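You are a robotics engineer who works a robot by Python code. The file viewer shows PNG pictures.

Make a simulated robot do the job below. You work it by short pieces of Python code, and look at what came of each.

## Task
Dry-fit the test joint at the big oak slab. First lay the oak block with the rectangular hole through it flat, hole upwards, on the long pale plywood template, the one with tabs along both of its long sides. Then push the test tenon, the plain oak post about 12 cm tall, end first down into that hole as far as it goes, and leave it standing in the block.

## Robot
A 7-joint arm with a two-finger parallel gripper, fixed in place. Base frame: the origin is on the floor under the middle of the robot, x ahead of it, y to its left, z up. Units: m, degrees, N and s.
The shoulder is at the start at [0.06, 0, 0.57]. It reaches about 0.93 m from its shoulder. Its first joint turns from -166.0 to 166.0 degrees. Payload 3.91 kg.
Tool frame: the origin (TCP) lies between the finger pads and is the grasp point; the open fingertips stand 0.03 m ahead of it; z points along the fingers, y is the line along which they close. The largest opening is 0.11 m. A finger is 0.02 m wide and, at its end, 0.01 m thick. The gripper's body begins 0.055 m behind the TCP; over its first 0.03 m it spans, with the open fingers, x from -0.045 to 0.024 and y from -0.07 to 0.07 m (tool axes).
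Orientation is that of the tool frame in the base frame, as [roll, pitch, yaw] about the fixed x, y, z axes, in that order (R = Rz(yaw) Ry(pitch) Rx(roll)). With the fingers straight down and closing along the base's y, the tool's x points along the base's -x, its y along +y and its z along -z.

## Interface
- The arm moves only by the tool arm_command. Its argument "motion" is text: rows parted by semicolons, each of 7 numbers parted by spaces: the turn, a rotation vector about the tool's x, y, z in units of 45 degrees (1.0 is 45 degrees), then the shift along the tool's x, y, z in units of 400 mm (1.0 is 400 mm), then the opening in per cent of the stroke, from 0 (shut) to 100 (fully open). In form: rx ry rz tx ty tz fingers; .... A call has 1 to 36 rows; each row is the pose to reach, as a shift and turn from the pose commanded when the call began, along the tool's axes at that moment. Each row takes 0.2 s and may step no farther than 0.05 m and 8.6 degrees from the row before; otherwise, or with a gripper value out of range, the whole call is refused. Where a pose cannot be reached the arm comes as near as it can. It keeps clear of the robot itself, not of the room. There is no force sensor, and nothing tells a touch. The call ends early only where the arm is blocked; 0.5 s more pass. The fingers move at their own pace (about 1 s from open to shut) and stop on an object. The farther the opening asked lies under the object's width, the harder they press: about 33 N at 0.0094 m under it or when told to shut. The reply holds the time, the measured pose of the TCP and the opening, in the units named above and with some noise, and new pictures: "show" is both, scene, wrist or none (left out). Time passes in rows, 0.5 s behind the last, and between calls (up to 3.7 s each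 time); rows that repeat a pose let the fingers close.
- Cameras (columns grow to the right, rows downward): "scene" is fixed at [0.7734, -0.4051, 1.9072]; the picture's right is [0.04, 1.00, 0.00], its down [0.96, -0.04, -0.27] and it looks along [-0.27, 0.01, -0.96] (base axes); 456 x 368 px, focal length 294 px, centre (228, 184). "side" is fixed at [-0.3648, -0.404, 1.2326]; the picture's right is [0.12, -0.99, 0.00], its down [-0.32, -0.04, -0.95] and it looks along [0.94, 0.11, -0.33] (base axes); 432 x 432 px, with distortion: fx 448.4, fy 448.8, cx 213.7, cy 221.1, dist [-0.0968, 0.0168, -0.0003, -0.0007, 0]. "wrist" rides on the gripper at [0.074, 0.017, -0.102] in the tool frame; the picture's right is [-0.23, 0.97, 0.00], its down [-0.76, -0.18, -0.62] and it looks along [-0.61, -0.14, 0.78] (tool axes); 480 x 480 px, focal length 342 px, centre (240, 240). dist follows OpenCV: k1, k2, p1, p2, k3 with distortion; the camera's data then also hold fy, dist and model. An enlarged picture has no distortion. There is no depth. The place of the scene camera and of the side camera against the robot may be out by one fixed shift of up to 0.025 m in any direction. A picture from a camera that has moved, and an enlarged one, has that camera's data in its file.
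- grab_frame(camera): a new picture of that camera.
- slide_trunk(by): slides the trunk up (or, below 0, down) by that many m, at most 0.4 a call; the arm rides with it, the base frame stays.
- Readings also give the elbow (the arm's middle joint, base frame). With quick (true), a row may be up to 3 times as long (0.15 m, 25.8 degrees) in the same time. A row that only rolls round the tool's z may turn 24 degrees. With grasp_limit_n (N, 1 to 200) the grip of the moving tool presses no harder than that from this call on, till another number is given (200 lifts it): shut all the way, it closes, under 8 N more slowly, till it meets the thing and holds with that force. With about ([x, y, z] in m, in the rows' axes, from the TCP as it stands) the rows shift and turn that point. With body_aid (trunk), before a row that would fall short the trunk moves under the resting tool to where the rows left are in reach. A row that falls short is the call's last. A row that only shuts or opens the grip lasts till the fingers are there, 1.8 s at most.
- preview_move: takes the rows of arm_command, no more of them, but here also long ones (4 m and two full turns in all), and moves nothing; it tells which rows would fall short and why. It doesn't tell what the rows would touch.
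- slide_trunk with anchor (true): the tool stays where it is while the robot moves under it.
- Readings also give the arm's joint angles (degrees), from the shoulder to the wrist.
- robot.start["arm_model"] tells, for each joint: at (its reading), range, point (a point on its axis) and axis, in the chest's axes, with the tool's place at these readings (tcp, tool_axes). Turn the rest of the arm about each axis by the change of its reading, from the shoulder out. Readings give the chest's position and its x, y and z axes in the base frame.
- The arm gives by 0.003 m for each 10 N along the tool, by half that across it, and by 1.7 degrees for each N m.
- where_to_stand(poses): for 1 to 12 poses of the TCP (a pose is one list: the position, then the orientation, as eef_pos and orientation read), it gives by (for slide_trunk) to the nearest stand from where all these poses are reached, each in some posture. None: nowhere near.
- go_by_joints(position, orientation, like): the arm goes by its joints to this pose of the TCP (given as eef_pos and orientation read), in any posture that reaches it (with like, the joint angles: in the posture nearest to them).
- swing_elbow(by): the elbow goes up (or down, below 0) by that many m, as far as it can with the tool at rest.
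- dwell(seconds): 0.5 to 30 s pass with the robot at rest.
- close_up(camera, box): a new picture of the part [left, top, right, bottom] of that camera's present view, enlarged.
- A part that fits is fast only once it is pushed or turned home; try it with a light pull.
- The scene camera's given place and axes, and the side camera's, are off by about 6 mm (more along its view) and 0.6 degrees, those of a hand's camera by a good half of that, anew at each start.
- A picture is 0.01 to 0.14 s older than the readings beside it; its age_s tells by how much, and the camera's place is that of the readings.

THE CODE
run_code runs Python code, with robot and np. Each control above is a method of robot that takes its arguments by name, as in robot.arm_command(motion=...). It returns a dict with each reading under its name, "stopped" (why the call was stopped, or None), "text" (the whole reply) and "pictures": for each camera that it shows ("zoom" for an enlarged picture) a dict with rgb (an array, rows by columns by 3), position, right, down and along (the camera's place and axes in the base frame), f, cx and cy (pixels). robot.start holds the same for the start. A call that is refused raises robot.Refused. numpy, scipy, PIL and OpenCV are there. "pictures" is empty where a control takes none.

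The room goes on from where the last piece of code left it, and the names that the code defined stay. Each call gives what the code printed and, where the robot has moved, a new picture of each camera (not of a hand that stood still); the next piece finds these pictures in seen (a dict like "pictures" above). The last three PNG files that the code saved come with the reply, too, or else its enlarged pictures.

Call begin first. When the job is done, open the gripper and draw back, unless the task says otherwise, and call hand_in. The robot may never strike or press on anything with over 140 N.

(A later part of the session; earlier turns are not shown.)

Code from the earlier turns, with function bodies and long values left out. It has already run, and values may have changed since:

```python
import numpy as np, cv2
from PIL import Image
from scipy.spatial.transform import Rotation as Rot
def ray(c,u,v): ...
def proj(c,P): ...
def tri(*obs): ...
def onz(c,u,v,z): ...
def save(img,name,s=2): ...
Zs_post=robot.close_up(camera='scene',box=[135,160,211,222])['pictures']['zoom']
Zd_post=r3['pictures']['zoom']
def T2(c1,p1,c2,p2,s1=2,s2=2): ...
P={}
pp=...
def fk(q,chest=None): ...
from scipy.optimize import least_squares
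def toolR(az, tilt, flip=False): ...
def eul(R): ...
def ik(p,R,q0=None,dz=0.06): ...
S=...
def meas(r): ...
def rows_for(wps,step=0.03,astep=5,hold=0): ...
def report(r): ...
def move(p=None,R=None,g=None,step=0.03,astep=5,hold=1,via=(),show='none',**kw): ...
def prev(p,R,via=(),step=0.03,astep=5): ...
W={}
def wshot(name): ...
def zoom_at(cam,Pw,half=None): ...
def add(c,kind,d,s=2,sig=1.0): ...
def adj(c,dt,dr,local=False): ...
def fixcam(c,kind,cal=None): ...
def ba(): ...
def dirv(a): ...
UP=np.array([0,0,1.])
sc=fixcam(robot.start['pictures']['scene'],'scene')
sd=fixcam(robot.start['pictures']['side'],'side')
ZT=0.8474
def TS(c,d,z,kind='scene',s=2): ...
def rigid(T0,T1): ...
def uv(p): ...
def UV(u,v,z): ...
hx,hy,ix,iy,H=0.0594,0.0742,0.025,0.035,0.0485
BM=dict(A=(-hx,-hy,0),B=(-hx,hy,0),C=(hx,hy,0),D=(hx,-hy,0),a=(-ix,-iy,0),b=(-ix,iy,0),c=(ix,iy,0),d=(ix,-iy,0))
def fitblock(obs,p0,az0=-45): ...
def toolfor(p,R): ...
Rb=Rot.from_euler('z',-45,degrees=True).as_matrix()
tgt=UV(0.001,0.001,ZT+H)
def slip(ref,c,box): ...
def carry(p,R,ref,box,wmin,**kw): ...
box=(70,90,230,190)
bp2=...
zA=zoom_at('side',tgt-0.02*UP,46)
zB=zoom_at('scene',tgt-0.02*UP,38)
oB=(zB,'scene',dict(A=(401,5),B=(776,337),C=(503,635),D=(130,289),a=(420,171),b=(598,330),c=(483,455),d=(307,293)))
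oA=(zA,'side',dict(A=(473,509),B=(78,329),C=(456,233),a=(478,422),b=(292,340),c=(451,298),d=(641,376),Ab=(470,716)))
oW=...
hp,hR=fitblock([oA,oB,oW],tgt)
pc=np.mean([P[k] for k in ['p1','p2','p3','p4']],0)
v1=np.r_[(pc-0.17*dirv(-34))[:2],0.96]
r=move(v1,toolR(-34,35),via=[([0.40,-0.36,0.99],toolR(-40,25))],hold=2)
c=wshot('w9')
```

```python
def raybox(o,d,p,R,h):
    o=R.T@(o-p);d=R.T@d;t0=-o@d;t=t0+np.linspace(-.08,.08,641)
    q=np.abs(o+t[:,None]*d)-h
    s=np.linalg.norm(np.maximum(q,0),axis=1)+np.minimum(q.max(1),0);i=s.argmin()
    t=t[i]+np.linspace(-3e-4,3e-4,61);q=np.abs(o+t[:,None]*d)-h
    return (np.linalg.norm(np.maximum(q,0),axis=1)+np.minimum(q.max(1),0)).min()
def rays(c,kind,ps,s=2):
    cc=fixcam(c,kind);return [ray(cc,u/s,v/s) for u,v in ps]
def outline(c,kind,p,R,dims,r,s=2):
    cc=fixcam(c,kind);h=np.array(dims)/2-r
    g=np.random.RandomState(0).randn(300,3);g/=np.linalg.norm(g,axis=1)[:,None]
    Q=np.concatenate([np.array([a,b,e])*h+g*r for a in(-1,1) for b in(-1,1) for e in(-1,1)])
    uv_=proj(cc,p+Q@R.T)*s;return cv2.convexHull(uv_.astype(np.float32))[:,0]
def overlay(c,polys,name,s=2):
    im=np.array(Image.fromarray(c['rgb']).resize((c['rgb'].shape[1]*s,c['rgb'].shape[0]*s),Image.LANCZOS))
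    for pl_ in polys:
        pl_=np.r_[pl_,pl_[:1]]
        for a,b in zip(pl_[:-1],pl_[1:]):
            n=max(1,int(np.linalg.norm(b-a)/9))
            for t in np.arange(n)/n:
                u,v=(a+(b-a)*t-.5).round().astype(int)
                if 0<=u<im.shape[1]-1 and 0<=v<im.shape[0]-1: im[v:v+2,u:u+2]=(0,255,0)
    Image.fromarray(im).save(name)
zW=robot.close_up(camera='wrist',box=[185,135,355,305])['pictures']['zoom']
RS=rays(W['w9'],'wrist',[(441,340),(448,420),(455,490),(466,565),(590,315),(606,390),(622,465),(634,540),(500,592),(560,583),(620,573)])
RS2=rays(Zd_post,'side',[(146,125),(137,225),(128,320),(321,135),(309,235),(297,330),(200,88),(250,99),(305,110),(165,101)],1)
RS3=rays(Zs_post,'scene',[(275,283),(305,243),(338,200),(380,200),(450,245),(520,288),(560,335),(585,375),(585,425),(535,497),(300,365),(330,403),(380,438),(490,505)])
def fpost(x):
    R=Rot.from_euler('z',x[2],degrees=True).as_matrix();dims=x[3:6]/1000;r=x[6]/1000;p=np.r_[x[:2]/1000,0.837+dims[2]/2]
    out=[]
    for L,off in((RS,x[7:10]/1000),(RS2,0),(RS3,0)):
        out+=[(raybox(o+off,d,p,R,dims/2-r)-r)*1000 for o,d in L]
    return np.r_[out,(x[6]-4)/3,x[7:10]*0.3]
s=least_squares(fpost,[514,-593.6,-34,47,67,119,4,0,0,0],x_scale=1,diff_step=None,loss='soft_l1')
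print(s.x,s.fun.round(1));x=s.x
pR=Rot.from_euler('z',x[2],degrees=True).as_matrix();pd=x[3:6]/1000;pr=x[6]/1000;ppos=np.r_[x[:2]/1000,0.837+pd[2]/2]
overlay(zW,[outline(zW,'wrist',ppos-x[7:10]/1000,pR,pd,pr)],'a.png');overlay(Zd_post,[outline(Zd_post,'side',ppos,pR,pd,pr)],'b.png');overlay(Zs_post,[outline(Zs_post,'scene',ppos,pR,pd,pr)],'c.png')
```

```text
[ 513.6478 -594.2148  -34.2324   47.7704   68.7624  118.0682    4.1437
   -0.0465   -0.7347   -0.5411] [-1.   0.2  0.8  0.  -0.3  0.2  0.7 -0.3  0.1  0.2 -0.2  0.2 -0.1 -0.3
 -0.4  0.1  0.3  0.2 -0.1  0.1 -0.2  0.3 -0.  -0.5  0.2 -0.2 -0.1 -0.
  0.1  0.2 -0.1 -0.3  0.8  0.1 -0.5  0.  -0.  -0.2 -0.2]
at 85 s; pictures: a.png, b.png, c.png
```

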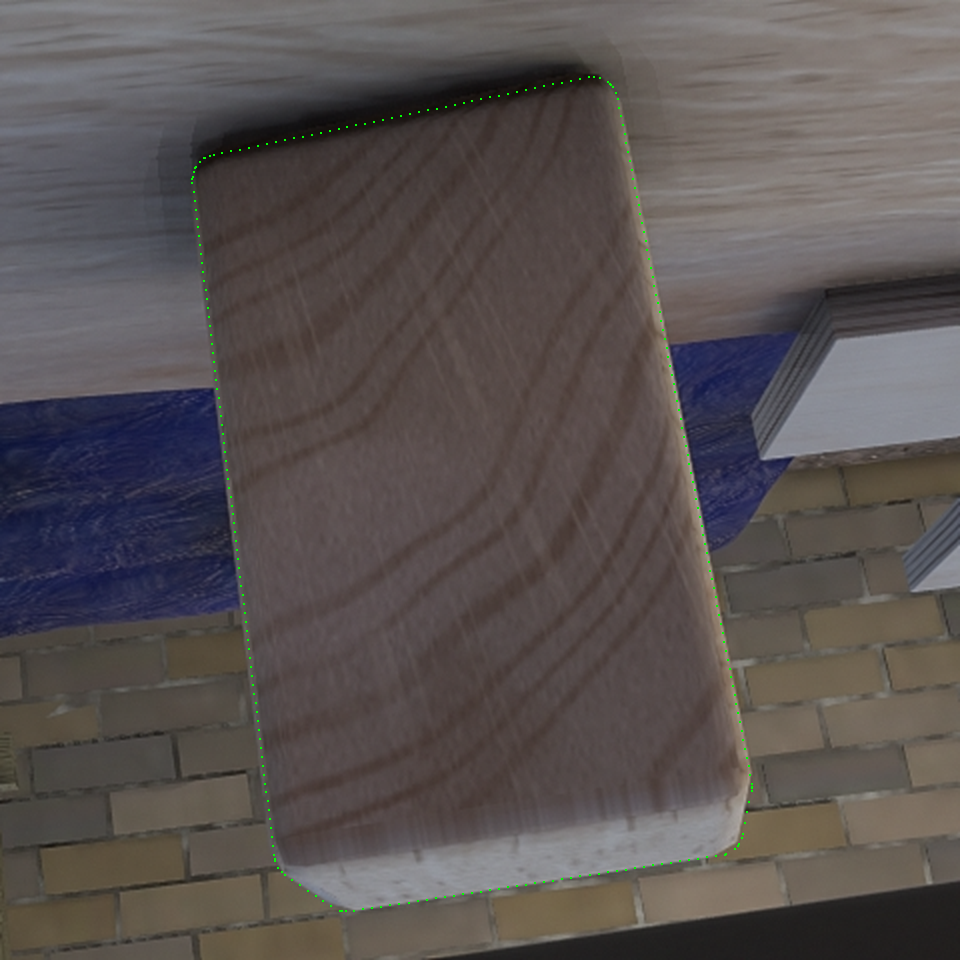

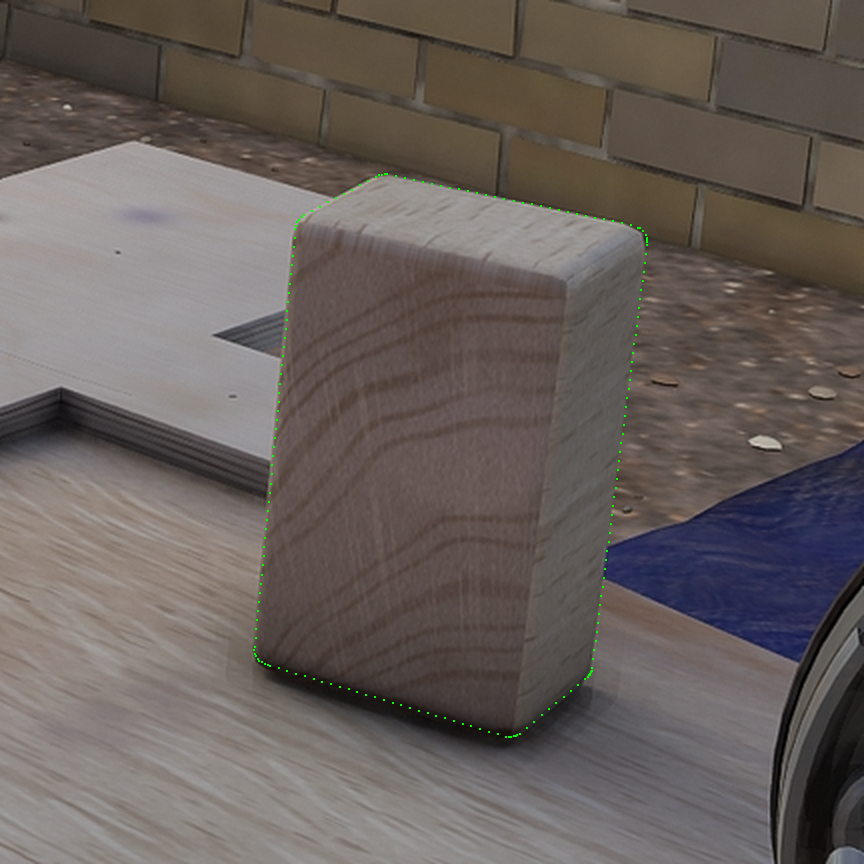

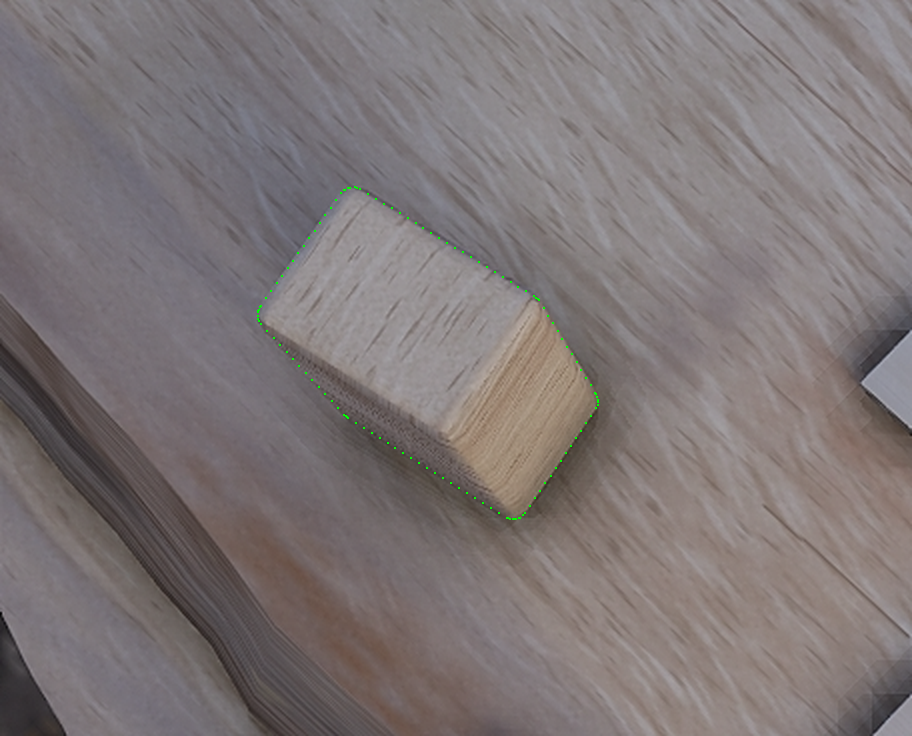

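```python
edge=np.array([onz(sc,u/2.5,v/2.5,0.837) for u,v in [(520,195),(575,240),(620,275),(655,303),(690,330),(712,347),(785,400)]]);print(edge)
edge=np.concatenate([np.linspace(a,b,15) for a,b in zip(edge[:-1],edge[1:])]);edge=np.r_[edge,edge-[0,0,.05]]
print('beam end',tri((sc,369,214),(sd,37,279)),tri((sc,362,222),(sd,50,272)))
zb=tri((sc,369,214),(sd,37,279))[0][2]
bm=np.array([onz(sd,37,279,zb),onz(sd,165,432,zb)]);print(bm);bm=np.linspace(bm[0],bm[1],40)
ch=(np.array(r['chest position']),np.array(r['chest axes']).T)
def segd(E,a,b):
    t=np.clip((E-a)@(b-a)/((b-a)@(b-a)),0,1);return np.linalg.norm(E-(a+t[:,None]*(b-a)),axis=1).min().round(3)
def clear(q):
    J=fk(q,ch)[2];return 'slab',segd(edge,J[1],J[3]),segd(edge,J[3],J[5]),'beam',segd(bm,J[1],J[3]),'wrist',J[5]
print(clear(r['joint angles']),clear([14.5,33.3,-25.5,36.7,8.7,87.9,13.7]),clear([0.3,37.7,-25.8,34.2,-0.7,78.4,28.5]))
for t in (65,72,78):
  for q3 in(-31,0):
    for z in(0.93,0.96):
        q,e,el=ik(np.r_[ppos[:2],z],toolR(-34.2,t),[50,30,q3,55,50,40,-50]);print(t,z,q,e,el,clear(q))
print('router base',tri((sc,166,131),(sd,411,340)))
```

```text
[[ 0.0171 -0.4576  0.837 ]
 [ 0.1066 -0.3689  0.837 ]
 [ 0.174  -0.2987  0.837 ]
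 [ 0.2265 -0.2455  0.837 ]
 [ 0.276  -0.1935  0.837 ]
 [ 0.3067 -0.1613  0.837 ]
 [ 0.3998 -0.0571  0.837 ]]
beam end (array([0.5994, 0.1753, 0.7255]), [0.0023, 0.0023]) (array([0.6291, 0.1463, 0.7308]), [0.0088, 0.0088])
[[ 0.6007  0.1785  0.7255]
 [ 0.1445 -0.261   0.7255]]
('slab', np.float64(0.154), np.float64(0.161), 'beam', np.float64(0.169), 'wrist', array([ 0.2708, -0.4359,  1.1265])) ('slab', np.float64(0.112), np.float64(0.112), 'beam', np.float64(0.145), 'wrist', array([ 0.5499, -0.2254,  1.0872])) ('slab', np.float64(0.111), np.float64(0.103), 'beam', np.float64(0.148), 'wrist', array([ 0.6177, -0.0933,  1.059 ]))
65 0.93 [ 44.9  36.  -31.   46.2  59.2  48.5 -45.5] 0.0 [ 0.2206 -0.1884  0.9133] ('slab', np.float64(0.083), np.float64(0.086), 'beam', np.float64(0.123), 'wrist', array([ 0.3585, -0.492 ,  1.0157]))
65 0.96 [ 47.9  39.  -31.   35.1  56.4  53.9 -38.2] 0.0 [ 0.2205 -0.2069  0.9002] ('slab', np.float64(0.065), np.float64(0.07), 'beam', np.float64(0.111), 'wrist', array([ 0.358 , -0.4927,  1.0455]))
65 0.93 [ 58.5  33.9  -0.   46.2  33.7  42.2 -37.1] 0.0 [ 0.1855 -0.2052  0.9193] ('slab', np.float64(0.096), np.float64(0.095), 'beam', np.float64(0.131), 'wrist', array([ 0.3584, -0.4926,  1.0152]))
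65 0.96 [ 58.5  37.2  -0.   35.1  29.7  48.9 -31.3] 0.0 [ 0.194  -0.219   0.9051] ('slab', np.float64(0.076), np.float64(0.079), 'beam', np.float64(0.117), 'wrist', array([ 0.3583, -0.4927,  1.0453]))
72 0.93 [ 42.9  32.9 -31.   55.6  70.9  40.7 -58.6] 0.0 [ 0.2157 -0.172   0.9261] ('slab', np.float64(0.101), np.float64(0.099), 'beam', np.float64(0.135), 'wrist', array([ 0.3508, -0.4867,  0.9928]))
72 0.96 [ 44.7  34.4 -31.   47.8  66.1  44.1 -50.9] 0.0 [ 0.2156 -0.1821  0.9201] ('slab', np.float64(0.092), np.float64(0.095), 'beam', np.float64(0.129), 'wrist', array([ 0.3509, -0.4871,  1.0224]))
72 0.93 [ 58.9  30.6  -0.   55.6  47.4  32.7 -50.5] 0.0 [ 0.1754 -0.1916  0.9325] ('slab', np.float64(0.115), np.float64(0.107), 'beam', np.float64(0.144), 'wrist', array([ 0.3505, -0.4872,  0.9925]))
72 0.96 [ 58.9  32.2  -0.   47.8  41.2  37.1 -43. ] 0.0 [ 0.1798 -0.1989  0.926 ] ('slab', np.float64(0.106), np.float64(0.104), 'beam', np.float64(0.137), 'wrist', array([ 0.3503, -0.4871,  1.0227]))
78 0.93 [ 41.8  31.4 -31.   61.7  84.2  36.5 -72.2] 0.0 [ 0.2131 -0.1635  0.9322] ('slab', np.float64(0.109), np.float64(0.103), 'beam', np.float64(0.141), 'wrist', array([ 0.346 , -0.484 ,  0.9718]))
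78 0.96 [ 43.1  32.2 -31.   55.2  77.8  38.4 -63.6] 0.0 [ 0.2123 -0.1698  0.9291] ('slab', np.float64(0.105), np.float64(0.104), 'beam', np.float64(0.138), 'wrist', array([ 0.3462, -0.484 ,  1.0017]))
78 0.93 [ 59.1  29.    0.   61.7  64.4  27.2 -67.2] 0.0 [ 0.1701 -0.1845  0.9388] ('slab', np.float64(0.125), np.float64(0.109), 'beam', np.float64(0.15), 'wrist', array([ 0.3464, -0.484 ,  0.9715]))
78 0.96 [ 59.1  29.9  -0.   55.2  55.5  30.  -57.1] 0.0 [ 0.1726 -0.1888  0.9353] ('slab', np.float64(0.12), np.float64(0.111), 'beam', np.float64(0.147), 'wrist', array([ 0.3463, -0.484 ,  1.0017]))
router base (array([ 0.2545, -0.6288,  0.8389]), [0.0006, 0.0006])
at 85 s; pictures: none, as the robot has not moved
```

```python
paz=-34.2;Rq=toolR(paz,72);gq=np.r_[ppos[:2],0.929]-0.002*dirv(paz)
pre=gq-0.075*dirv(paz)+0.012*UP
prev(gq+0.03*UP,Rq,[(pre,Rq),(gq,Rq)])
r=move(pre,Rq,step=0.02,astep=4,hold=2);print(clear(r['joint angles']))
c=wshot('w10');overlay(c,[outline(c,'wrist',ppos,pR,pd,pr)],'a.png')
z=robot.close_up(camera='scene',box=[130,90,250,215])['pictures']['zoom'];save(z['rgb'],'b.png')
```

```text
13 every row is in reach
pos [ 0.4489 -0.5517  0.9411] err mm [-1.1 -0.8  0.1] rot err [-0.1   0.07 -0.18] gap 0.1099 q [49.6, 18.1, -18.3, 73.7, 65.6, 36.4, -65.8] elb [0.1517, -0.1217, 0.9757] trunk [-0.185, 0.005] stopped None
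('slab', np.float64(0.183), np.float64(0.15), 'beam', np.float64(0.187), 'wrist', array([ 0.2847, -0.4429,  1.0056]))
at 88 s; pictures: scene, wrist, side, a.png, b.png
```

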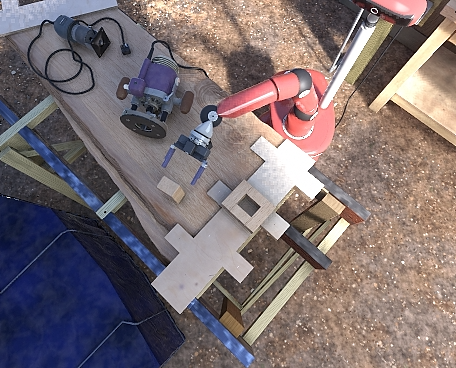

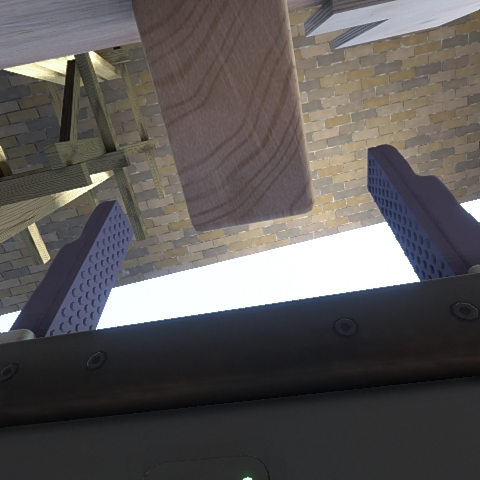

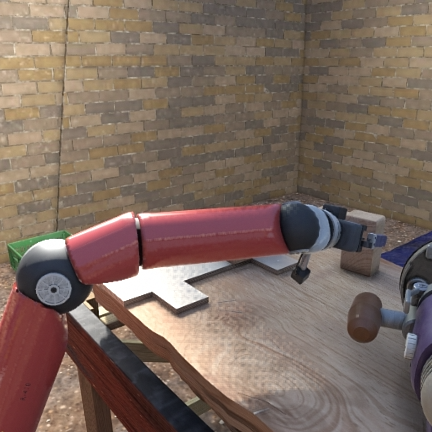

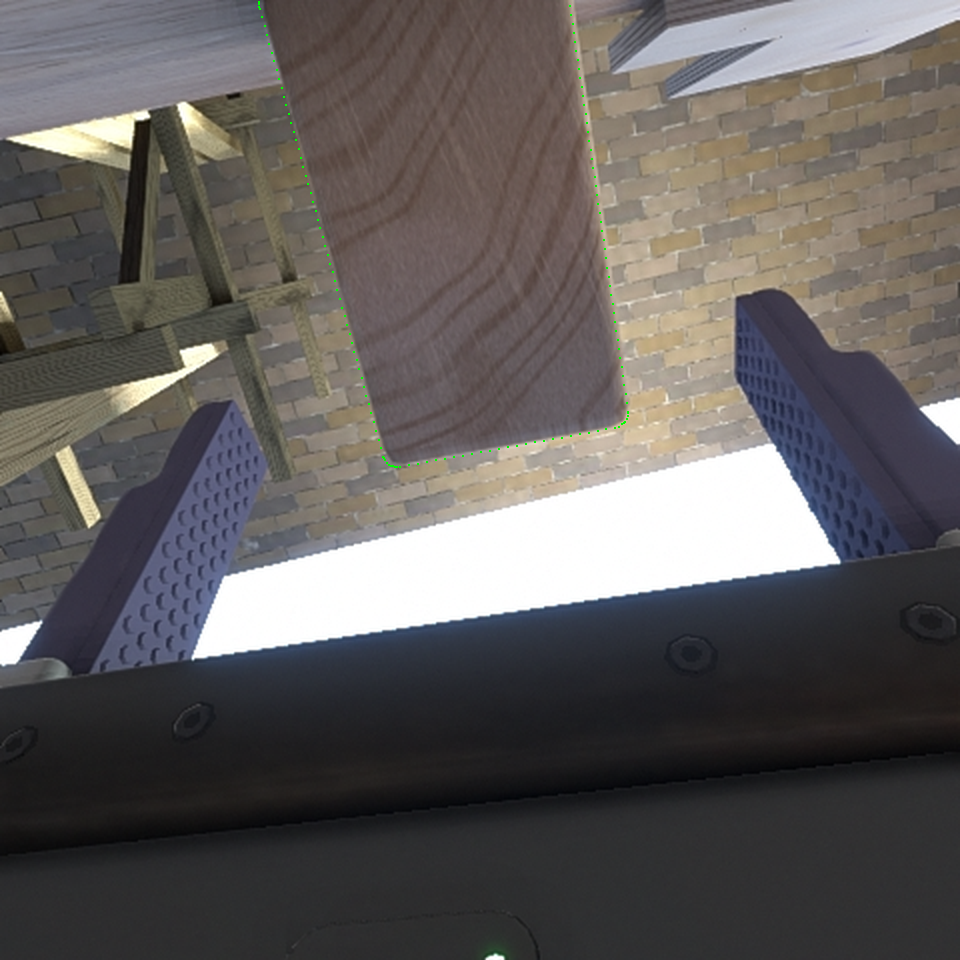

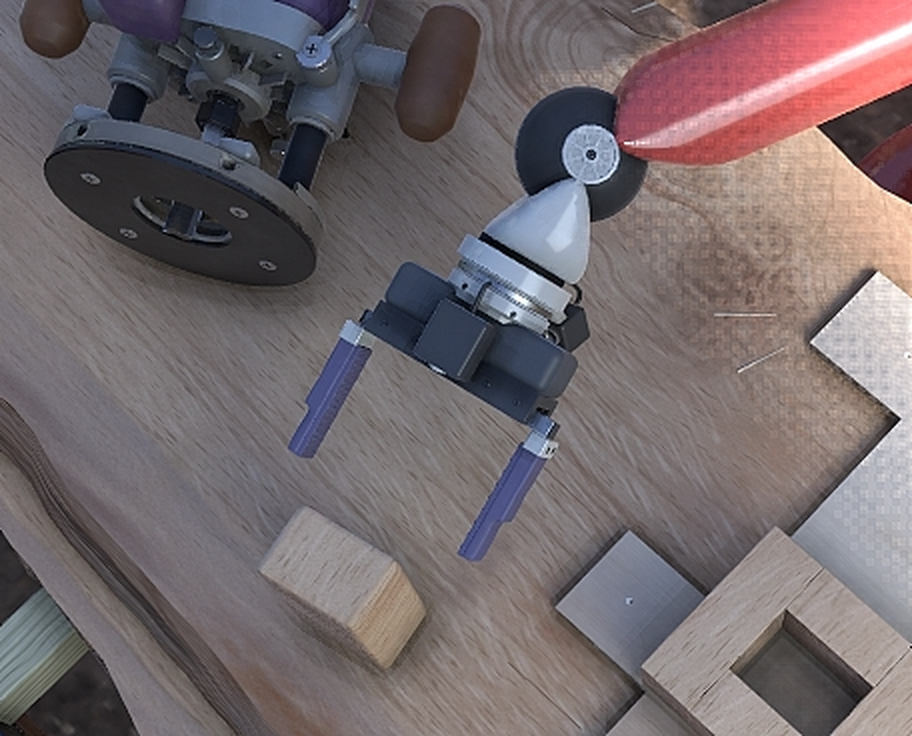

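```python
r=move(gq+[0.0007,0.0007,0],Rq,step=0.01,hold=2);print(clear(r['joint angles']))
c=wshot('w11');overlay(c,[outline(c,'wrist',ppos,pR,pd,pr)],'a.png')
p,R=meas(r);print('post in tool',R.T@(ppos-p))
assert abs((R.T@(ppos-p))[1])<0.002
r=move(g=70,hold=1)
r=move(g=0,hold=4)
G3=meas(r);c=wshot('g3');overlay(c,[outline(c,'wrist',ppos,pR,pd,pr)],'b.png')
z=zoom_at('scene',ppos+0.02*UP,38);overlay(z,[outline(z,'scene',ppos,pR,pd,pr)],'c.png')
```

```text
pos [ 0.5109 -0.5924  0.9274] err mm [-1.8 -0.  -1.6] rot err [ 0.04  0.22 -0.19] gap 0.1099 q [48.6, 30.6, -19.3, 57.1, 62.7, 37.0, -57.0] elb [0.1976, -0.1752, 0.9351] trunk [-0.185, 0.005] stopped None
('slab', np.float64(0.113), np.float64(0.107), 'beam', np.float64(0.143), 'wrist', array([ 0.3473, -0.4843,  0.9923]))
post in tool [0.0288 0.0001 0.0129]
pos [ 0.5108 -0.5924  0.9275] err mm [-1.9 -0.  -1.5] rot err [ 0.06  0.2  -0.09] gap 0.0772 q [48.6, 30.6, -19.4, 57.0, 62.5, 37.1, -56.8] elb [0.1976, -0.1752, 0.9351] trunk [-0.185, 0.005] stopped None
pos [ 0.511  -0.5924  0.9274] err mm [-1.7 -0.  -1.6] rot err [ 0.14  0.27 -0.3 ] gap 0.0695 q [48.5, 30.7, -19.4, 56.9, 62.5, 37.1, -56.7] elb [0.1972, -0.1747, 0.9338] trunk [-0.185, 0.005] stopped None
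at 93 s; pictures: scene, wrist, side, a.png, b.png, c.png
```

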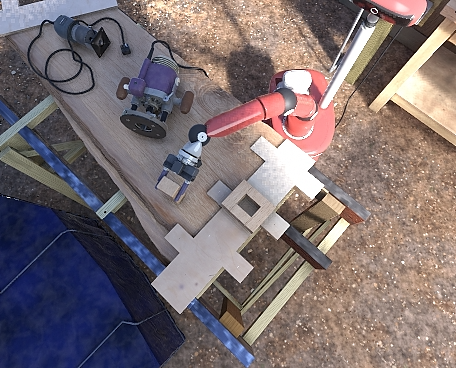

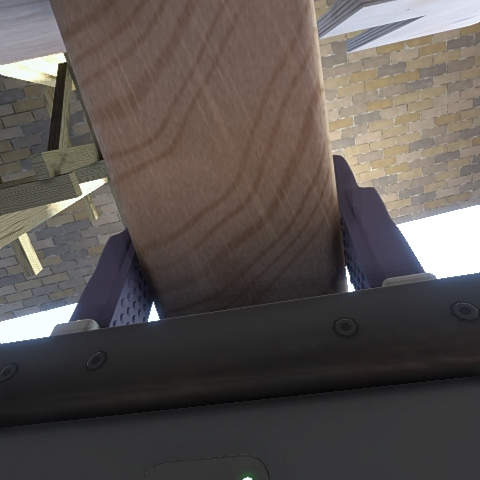

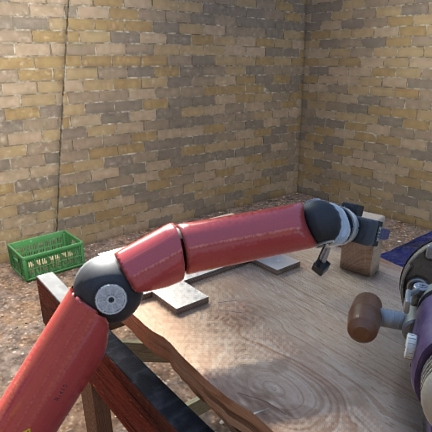

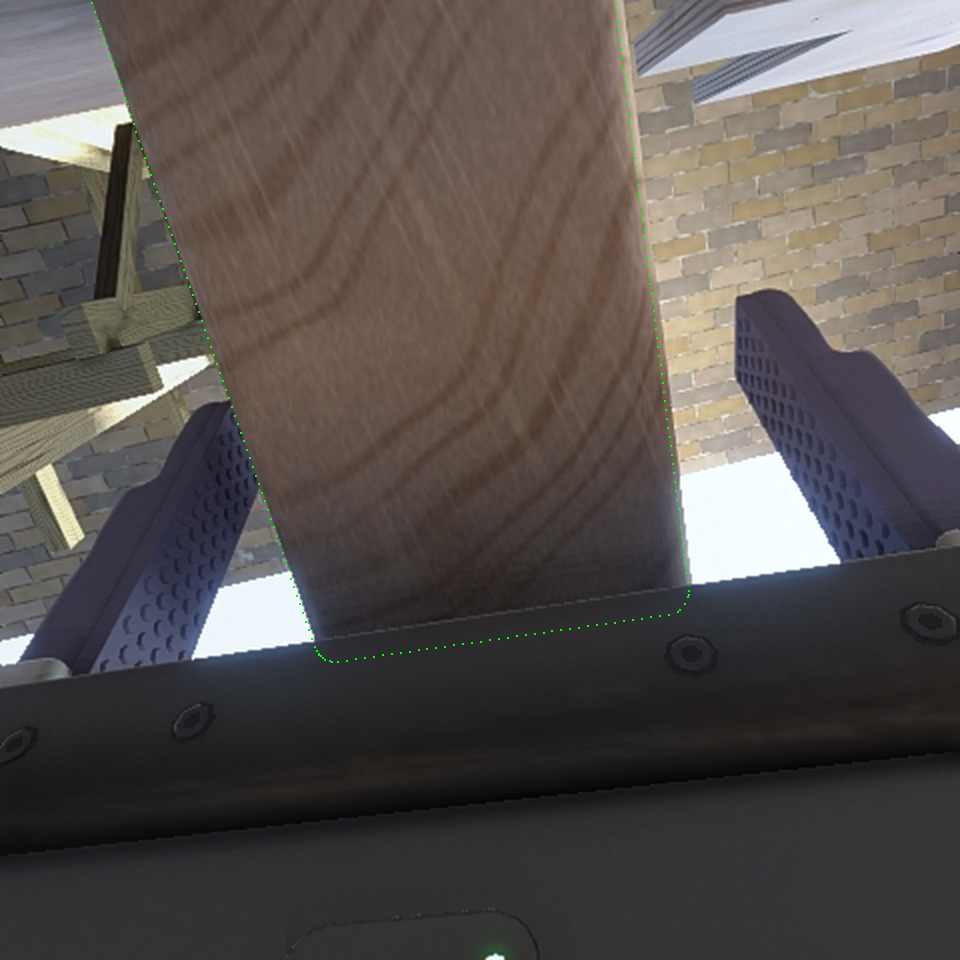

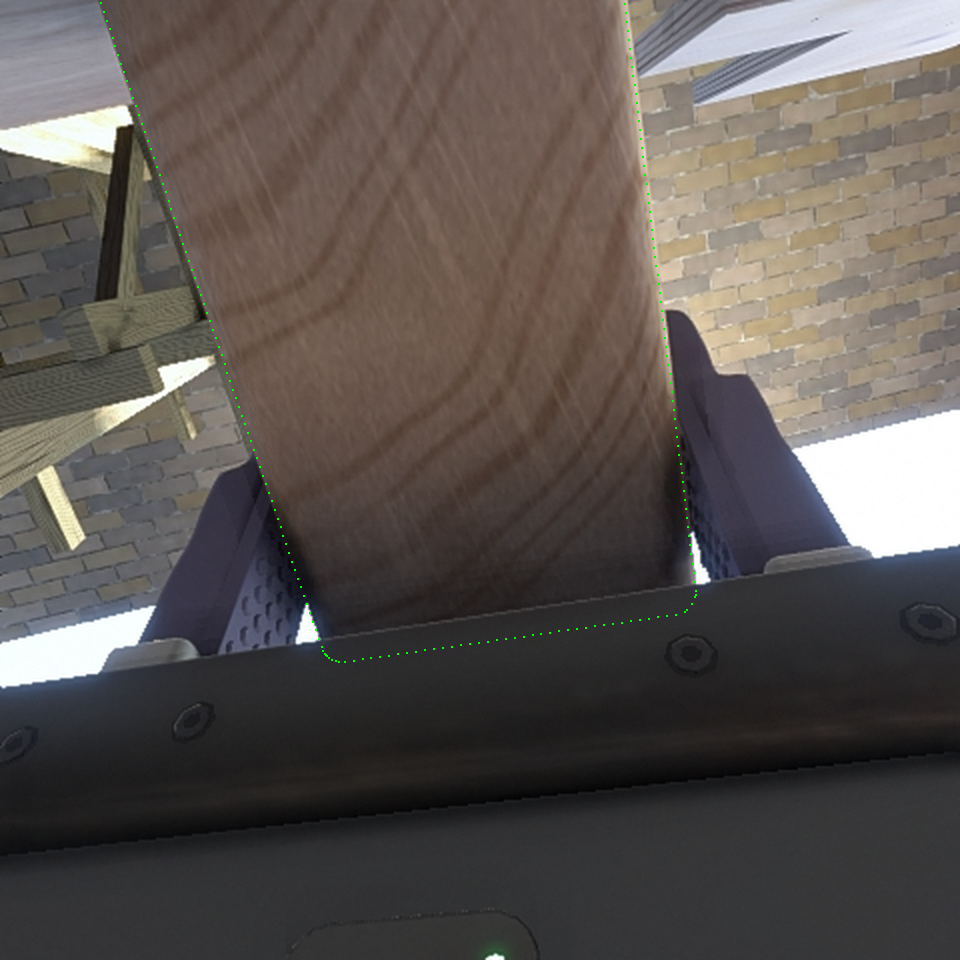

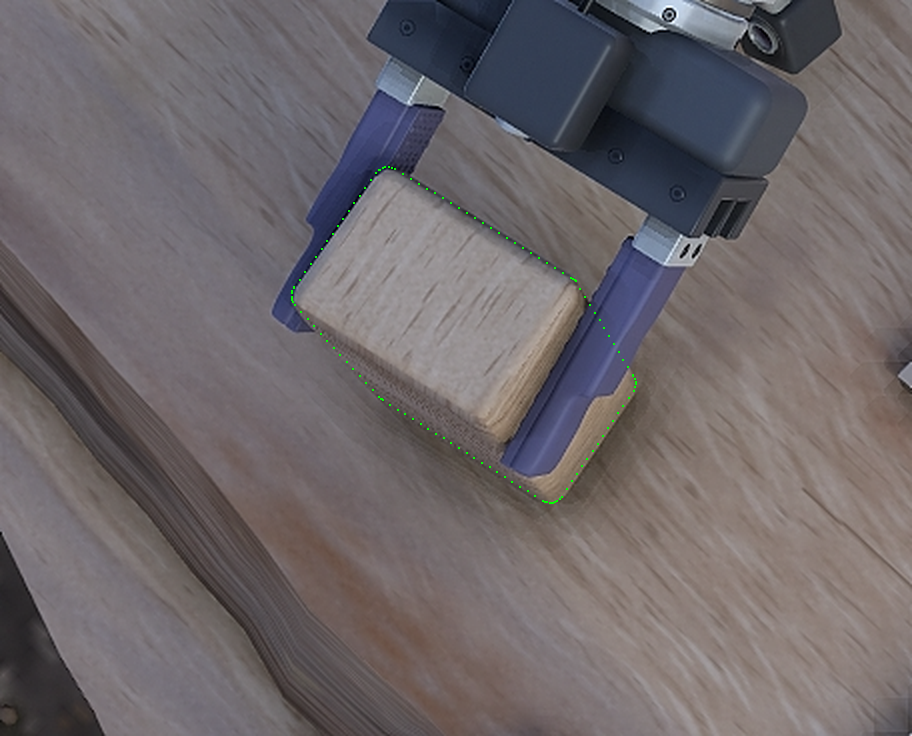

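```python
Rrel=pR.T@G3[1];prel=pR.T@(G3[0]-ppos)
box=(120,110,300,250);ref=W['g3']
haz=-45.45;hRz=Rot.from_euler('z',haz,degrees=True).as_matrix()
hover=np.r_[hp[:2],hp[2]+0.012+pd[2]/2]
way=[(ppos+0.02*UP,paz),(np.r_[0.503,-0.555,ppos[2]+0.04],-35),(np.r_[0.505,-0.51,hover[2]],-37),(np.r_[0.525,-0.46,hover[2]+.003],-39),(np.r_[0.545,-0.41,hover[2]+.003],-41.5),(np.r_[0.563,-0.365,hover[2]+.003],-43.5),(hover,haz)]
way=[toolfor(p,Rot.from_euler('z',a,degrees=True).as_matrix()) for p,a in way]
prev(*way[-1],via=way[:-1])
for p,R in way:
    r=carry(p,R,ref,box,0.066,step=0.01,hold=0)
    print('   ',clear(r['joint angles'])[:3])
r=move(hold=2)
zA=zoom_at('side',hp+0.035*UP,42);zB=zoom_at('scene',hp+0.035*UP,38)
def postpose(r):
    p,R=meas(r);Rp=R@Rrel.T;return p-Rp@prel,Rp
qp,qR=postpose(r);print(qp-hover,Rot.from_matrix(qR).as_euler('xyz',degrees=True))
def holepoly(c,kind): return proj(fixcam(c,kind),np.array([hp+hR@BM[k] for k in 'abcd']))*2
overlay(zA,[outline(zA,'side',qp,qR,pd,pr),holepoly(zA,'side')],'a.png');overlay(zB,[outline(zB,'scene',qp,qR,pd,pr),holepoly(zB,'scene')],'b.png')
```

```text
13 every row is in reach
pos [ 0.5095 -0.5942  0.9463] err mm [-1.5 -1.8 -1.1] rot err [ 0.04 -0.27  0.04] gap 0.0695 q [48.7, 31.4, -20.8, 52.7, 60.5, 39.7, -52.6] elb [0.1991, -0.179, 0.9308] trunk [-0.185, 0.005] stopped None
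   slip (0, 0, 0.98)
    ('slab', np.float64(0.109), np.float64(0.107))
pos [ 0.4989 -0.5544  0.9671] err mm [-1.5 -1.3 -0.3] rot err [ 0.21 -0.03 -0.26] gap 0.0695 q [44.3, 24.0, -22.0, 61.3, 57.0, 37.1, -51.1] elb [0.1826, -0.137, 0.9591] trunk [-0.185, 0.005] stopped None
   slip (0, 0, 0.99)
    ('slab', np.float64(0.15), np.float64(0.141))
pos [ 0.5002 -0.5098  0.9988] err mm [-2.2 -1.7 -0.7] rot err [ 0.21  0.22 -0.14] gap 0.0695 q [36.4, 18.4, -26.1, 64.2, 47.4, 35.5, -41.2] elb [0.1726, -0.1015, 0.9759] trunk [-0.185, 0.005] stopped None
   slip (0, 0, 0.98)
    ('slab', np.float64(0.181), np.float64(0.169))
pos [ 0.5193 -0.4604  1.0027] err mm [-3.2 -2.4  0.2] rot err [ 0.23 -0.06  0.23] gap 0.0695 q [25.0, 13.7, -30.0, 70.4, 35.4, 29.6, -29.7] elb [0.1608, -0.0698, 0.9847] trunk [-0.185, 0.005] stopped None
   slip (0, 0, 0.99)
    ('slab', np.float64(0.207), np.float64(0.185))
pos [ 0.5422 -0.4079  1.0015] err mm [-0.4 -0.  -1. ] rot err [ 0.14  0.01 -0.15] gap 0.0695 q [8.5, 10.8, -38.4, 75.2, 15.5, 24.9, -9.1] elb [0.1552, -0.0353, 0.9906] trunk [-0.185, 0.005] stopped None
   slip (0, 0, 0.97)
    ('slab', np.float64(0.227), np.float64(0.193))
pos [ 0.5586 -0.363   1.0017] err mm [-2.1 -0.2 -0.8] rot err [0.34 0.22 0.35] gap 0.0695 q [-9.6, 10.2, -51.1, 77.6, 0.5, 24.6, 7.9] elb [0.1553, -0.0135, 0.9942] trunk [-0.185, 0.005] stopped None
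   slip (0, 0, 0.98)
    ('slab', np.float64(0.24), np.float64(0.198))
pos [ 0.5739 -0.3207  0.9985] err mm [-2.7  0.5 -1. ] rot err [0.01 0.14 0.03] gap 0.0695 q [-25.3, 10.7, -61.5, 79.5, -14.5, 25.8, 25.1] elb [0.151, 0.0074, 0.994] trunk [-0.185, 0.005] stopped None
   slip (0, 0, 0.98)
    ('slab', np.float64(0.25), np.float64(0.199))
pos [ 0.5741 -0.3208  0.9983] err mm [-2.5  0.4 -1.2] rot err [0.05 0.09 0.32] gap 0.0695 q [-25.2, 10.7, -61.4, 79.6, -14.4, 25.7, 25.0] elb [0.151, 0.0074, 0.994] trunk [-0.185, 0.005] stopped None
[-0.0025  0.0004 -0.0012] [ -0.0313   0.1001 -45.1273]
at 104 s; pictures: scene, wrist, side, a.png, b.png
```

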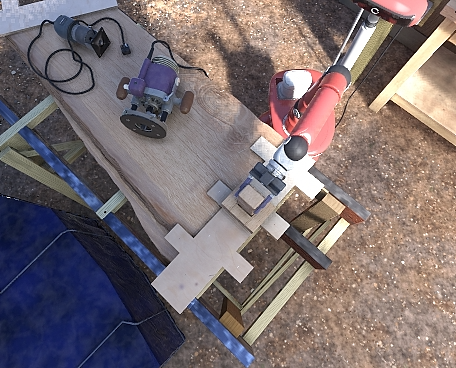

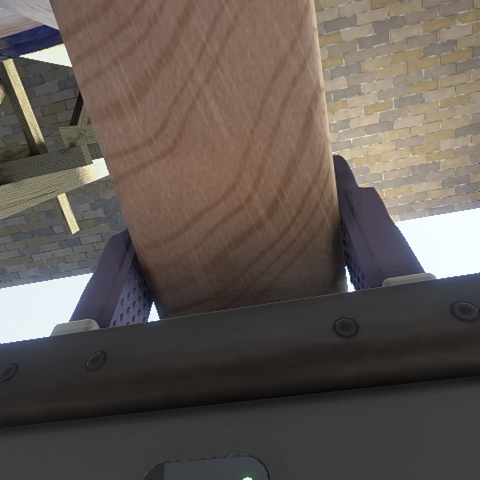

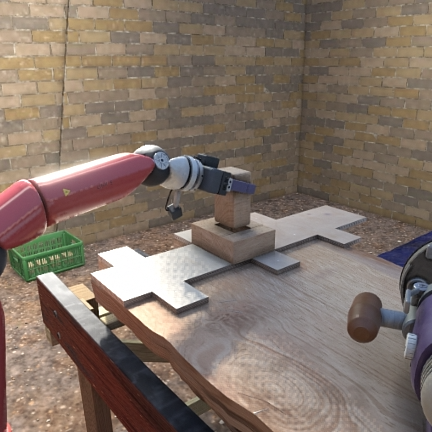

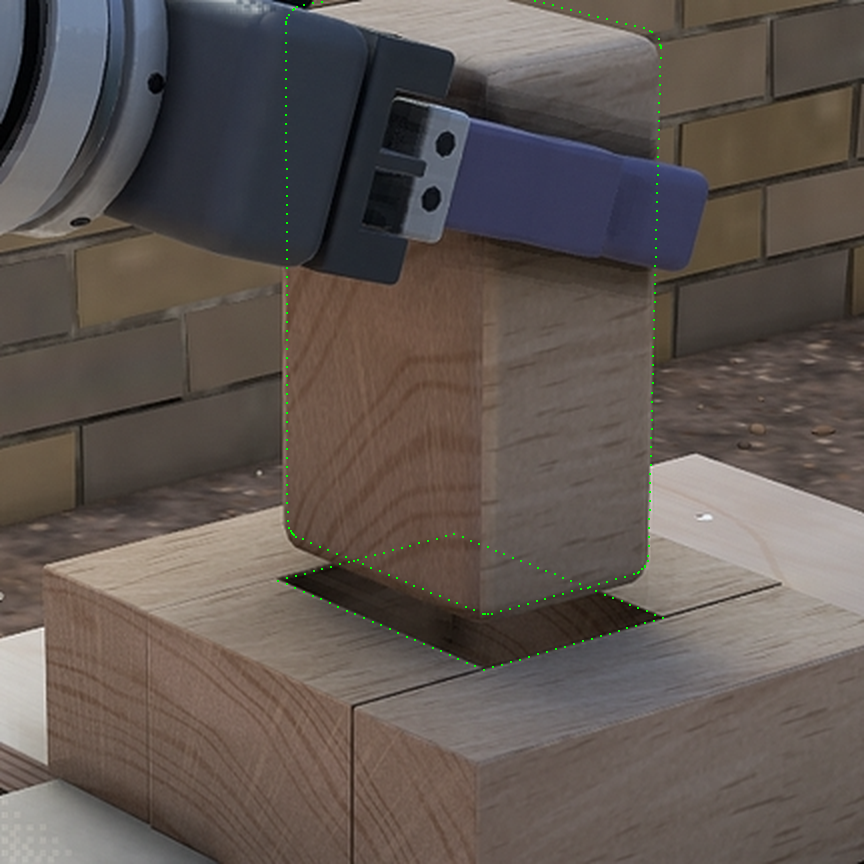

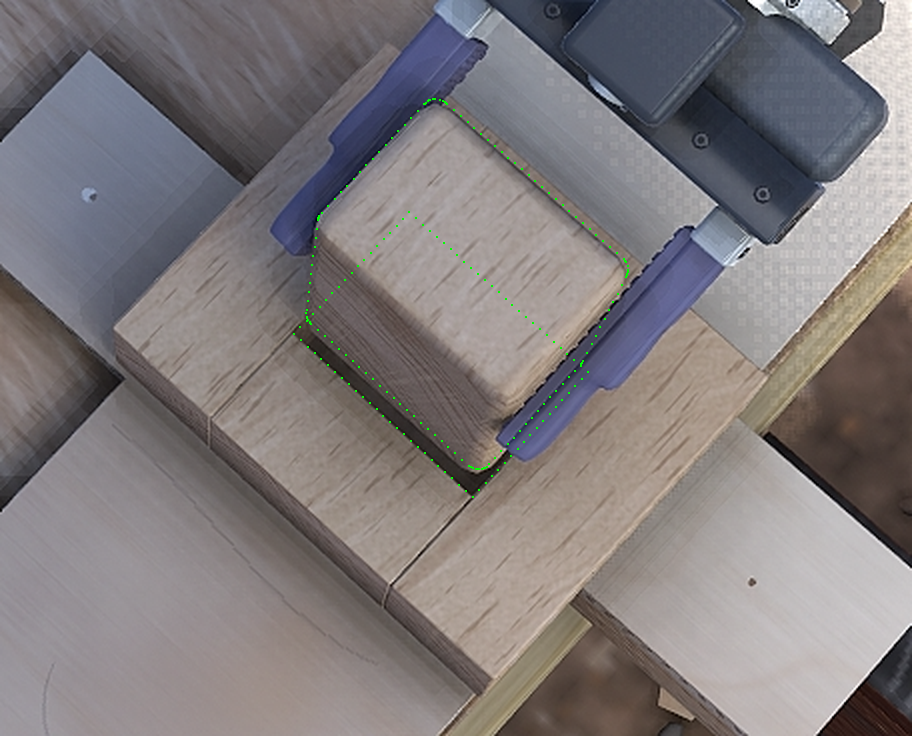

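```python
r=move(S['p']+[0.0018,-0.0009,-0.006],step=0.002,hold=3)
def look(r,h=0.02):
    global zA,zB,qp,qR
    zA=zoom_at('side',hp+h*UP,36);zB=zoom_at('scene',hp+0.035*UP,38)
    ps=[postpose(robot.dwell(seconds=0.5)) for i in range(3)]+[postpose(r)]
    qp=np.mean([a for a,b in ps],0);qR=Rot.from_matrix([b for a,b in ps]).mean().as_matrix()
    print('post bottom - hole top mm',(qp-qR[:,2]*pd[2]/2-hp)*1000,Rot.from_matrix(qR).as_euler('xyz',degrees=True))
    overlay(zA,[outline(zA,'side',qp,qR,pd,pr),holepoly(zA,'side')],'a.png');overlay(zB,[outline(zB,'scene',qp,qR,pd,pr),holepoly(zB,'scene')],'b.png');save(zA['rgb'],'c.png')
look(r)
```

```text
pos [ 0.5781 -0.3229  0.993 ] err mm [-0.3 -0.8 -0.5] rot err [0.05 0.09 0.32] gap 0.0695 q [-24.6, 11.2, -61.1, 80.0, -13.9, 24.9, 25.0] elb [0.1526, 0.0091, 0.9931] trunk [-0.185, 0.005] stopped None
post bottom - hole top mm [ 1.3754 -1.5409  5.516 ] [ -0.0313   0.1001 -45.1273]
at 107 s; pictures: scene, wrist, side, a.png, b.png, c.png
```

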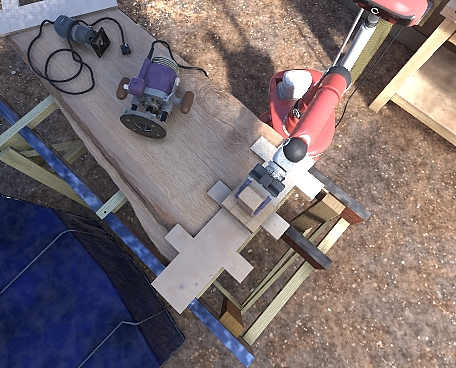

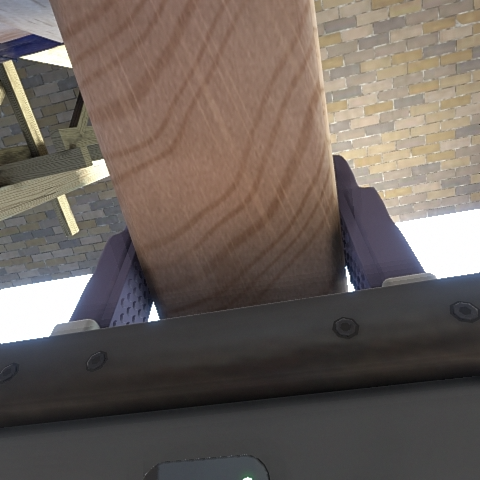

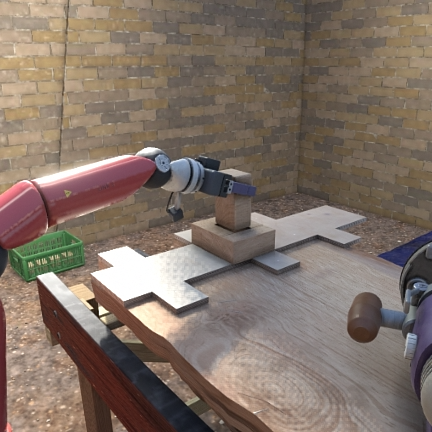

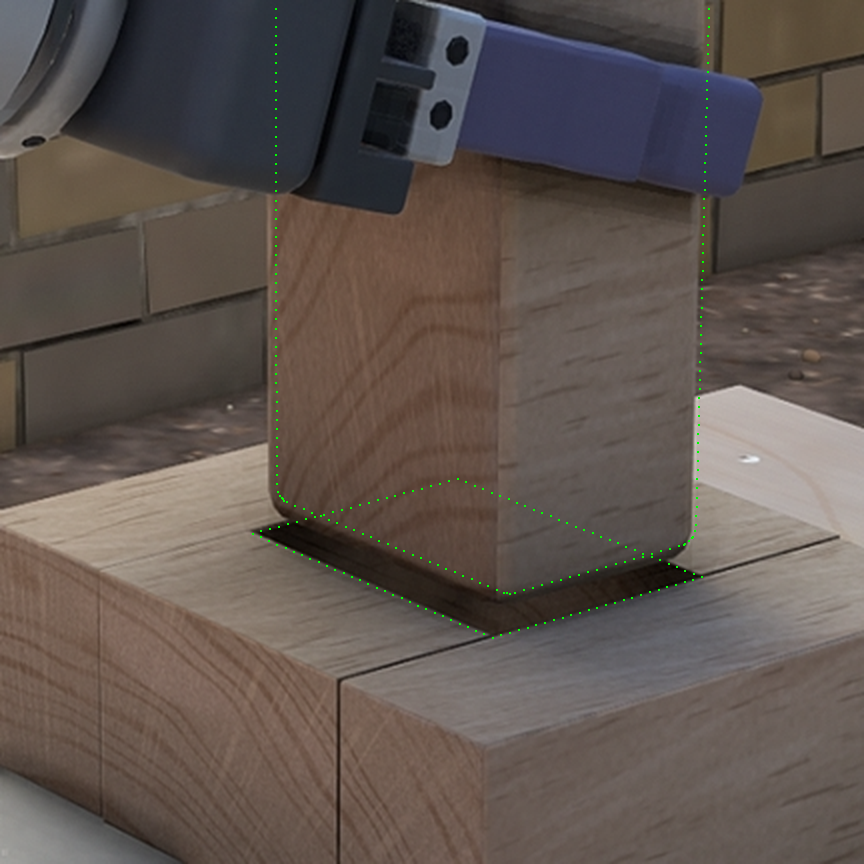

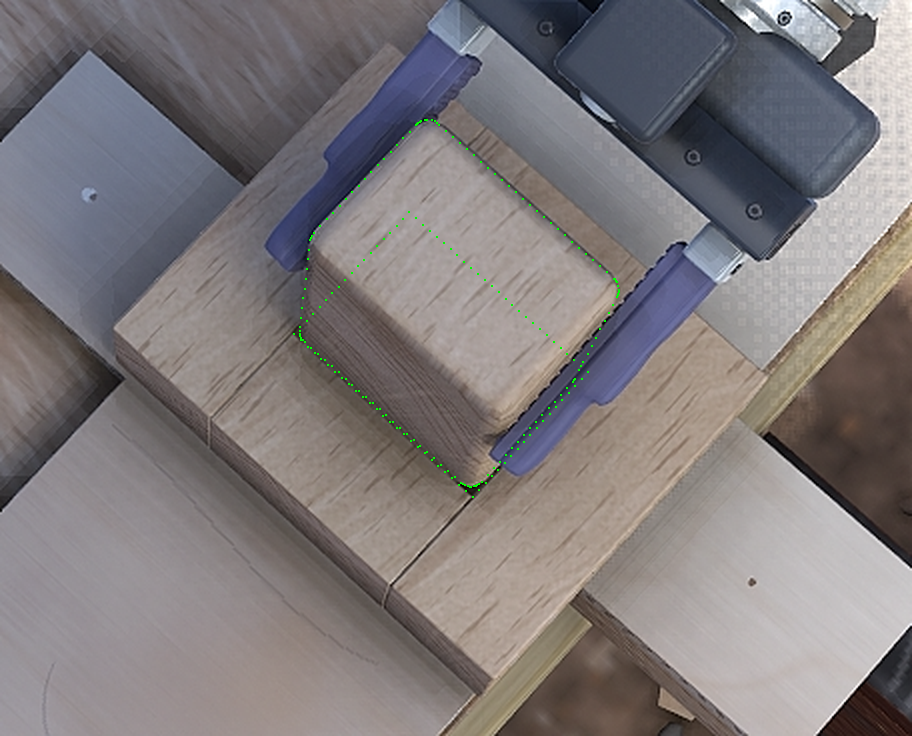

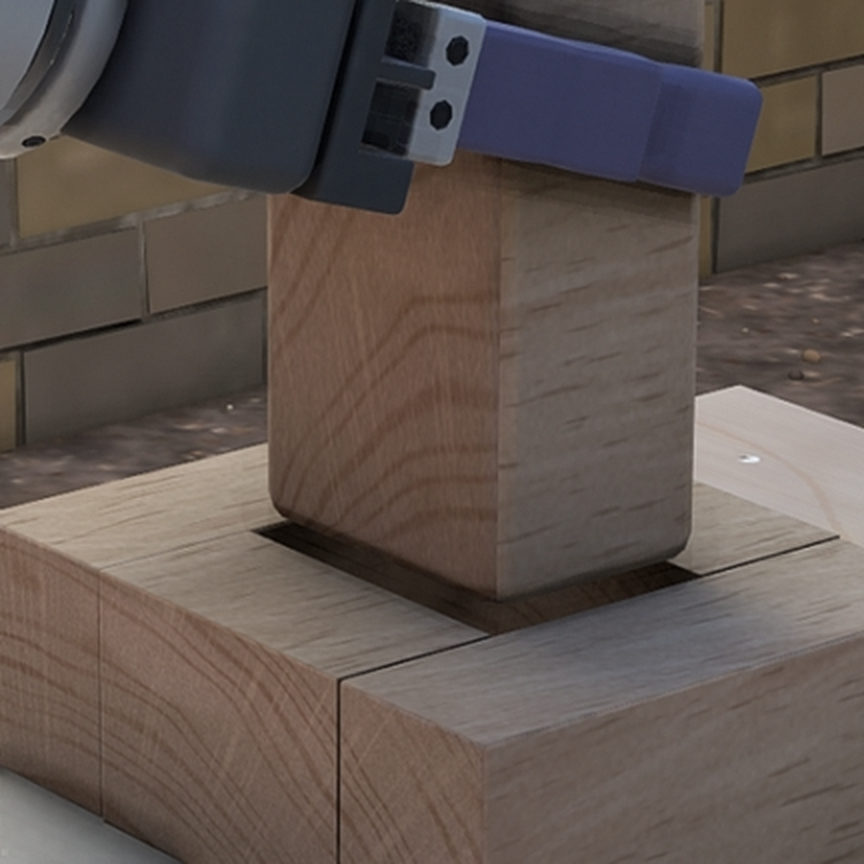

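```python
def st(r):
    p,R=postpose(r);print('     bottom-hole mm',((p-R[:,2]*pd[2]/2-hp)*1000).round(1),Rot.from_matrix(R).as_euler('xyz',degrees=True).round(2))
r=move(S['p']+[-0.0010,0.0006,-0.002],step=0.002,hold=2);st(r)
for i in range(4):
    r=carry(S['p']-0.003*UP,S['R'],ref,box,0.066,step=0.0015,hold=1);st(r)
    if meas(r)[0][2]-S['p'][2]>0.003: break
look(r)
```

```text
pos [ 0.5754 -0.3236  0.9904] err mm [-2.  -2.1 -1.1] rot err [0.05 0.09 0.32] gap 0.0695 q [-25.2, 11.0, -61.5, 80.5, -14.5, 24.7, 25.4] elb [0.1543, 0.0077, 0.9959] trunk [-0.185, 0.005] stopped None
     bottom-hole mm [-1.3 -2.3  2.9] [ -0.03   0.1  -45.13]
pos [ 0.5756 -0.3231  0.9905] err mm [-1.8 -1.6  2. ] rot err [-0.23 -0.05  0.14] gap 0.0695 q [-25.6, 11.0, -62.0, 80.9, -14.9, 24.1, 25.9] elb [0.1543, 0.0077, 0.9959] trunk [-0.185, 0.005] stopped None
   slip (0, 0, 0.97)
     bottom-hole mm [-0.9 -2.3  3. ] [ -0.12  -0.2  -45.31]
pos [ 0.5767 -0.3223  0.9903] err mm [-0.7 -0.8  4.8] rot err [-0.66 -0.18  0.37] gap 0.0695 q [-26.2, 11.1, -62.5, 81.2, -15.5, 23.6, 26.3] elb [0.1538, 0.0104, 0.9957] trunk [-0.185, 0.005] stopped None
   slip (0, 0, 0.97)
     bottom-hole mm [ 0.4 -2.1  2.8] [ -0.34  -0.6  -45.08]
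post bottom - hole top mm [ 0.4958 -2.1709  2.8403] [ -0.3127  -0.6517 -45.1556]
at 112 s; pictures: scene, wrist, side, a.png, b.png, c.png
```

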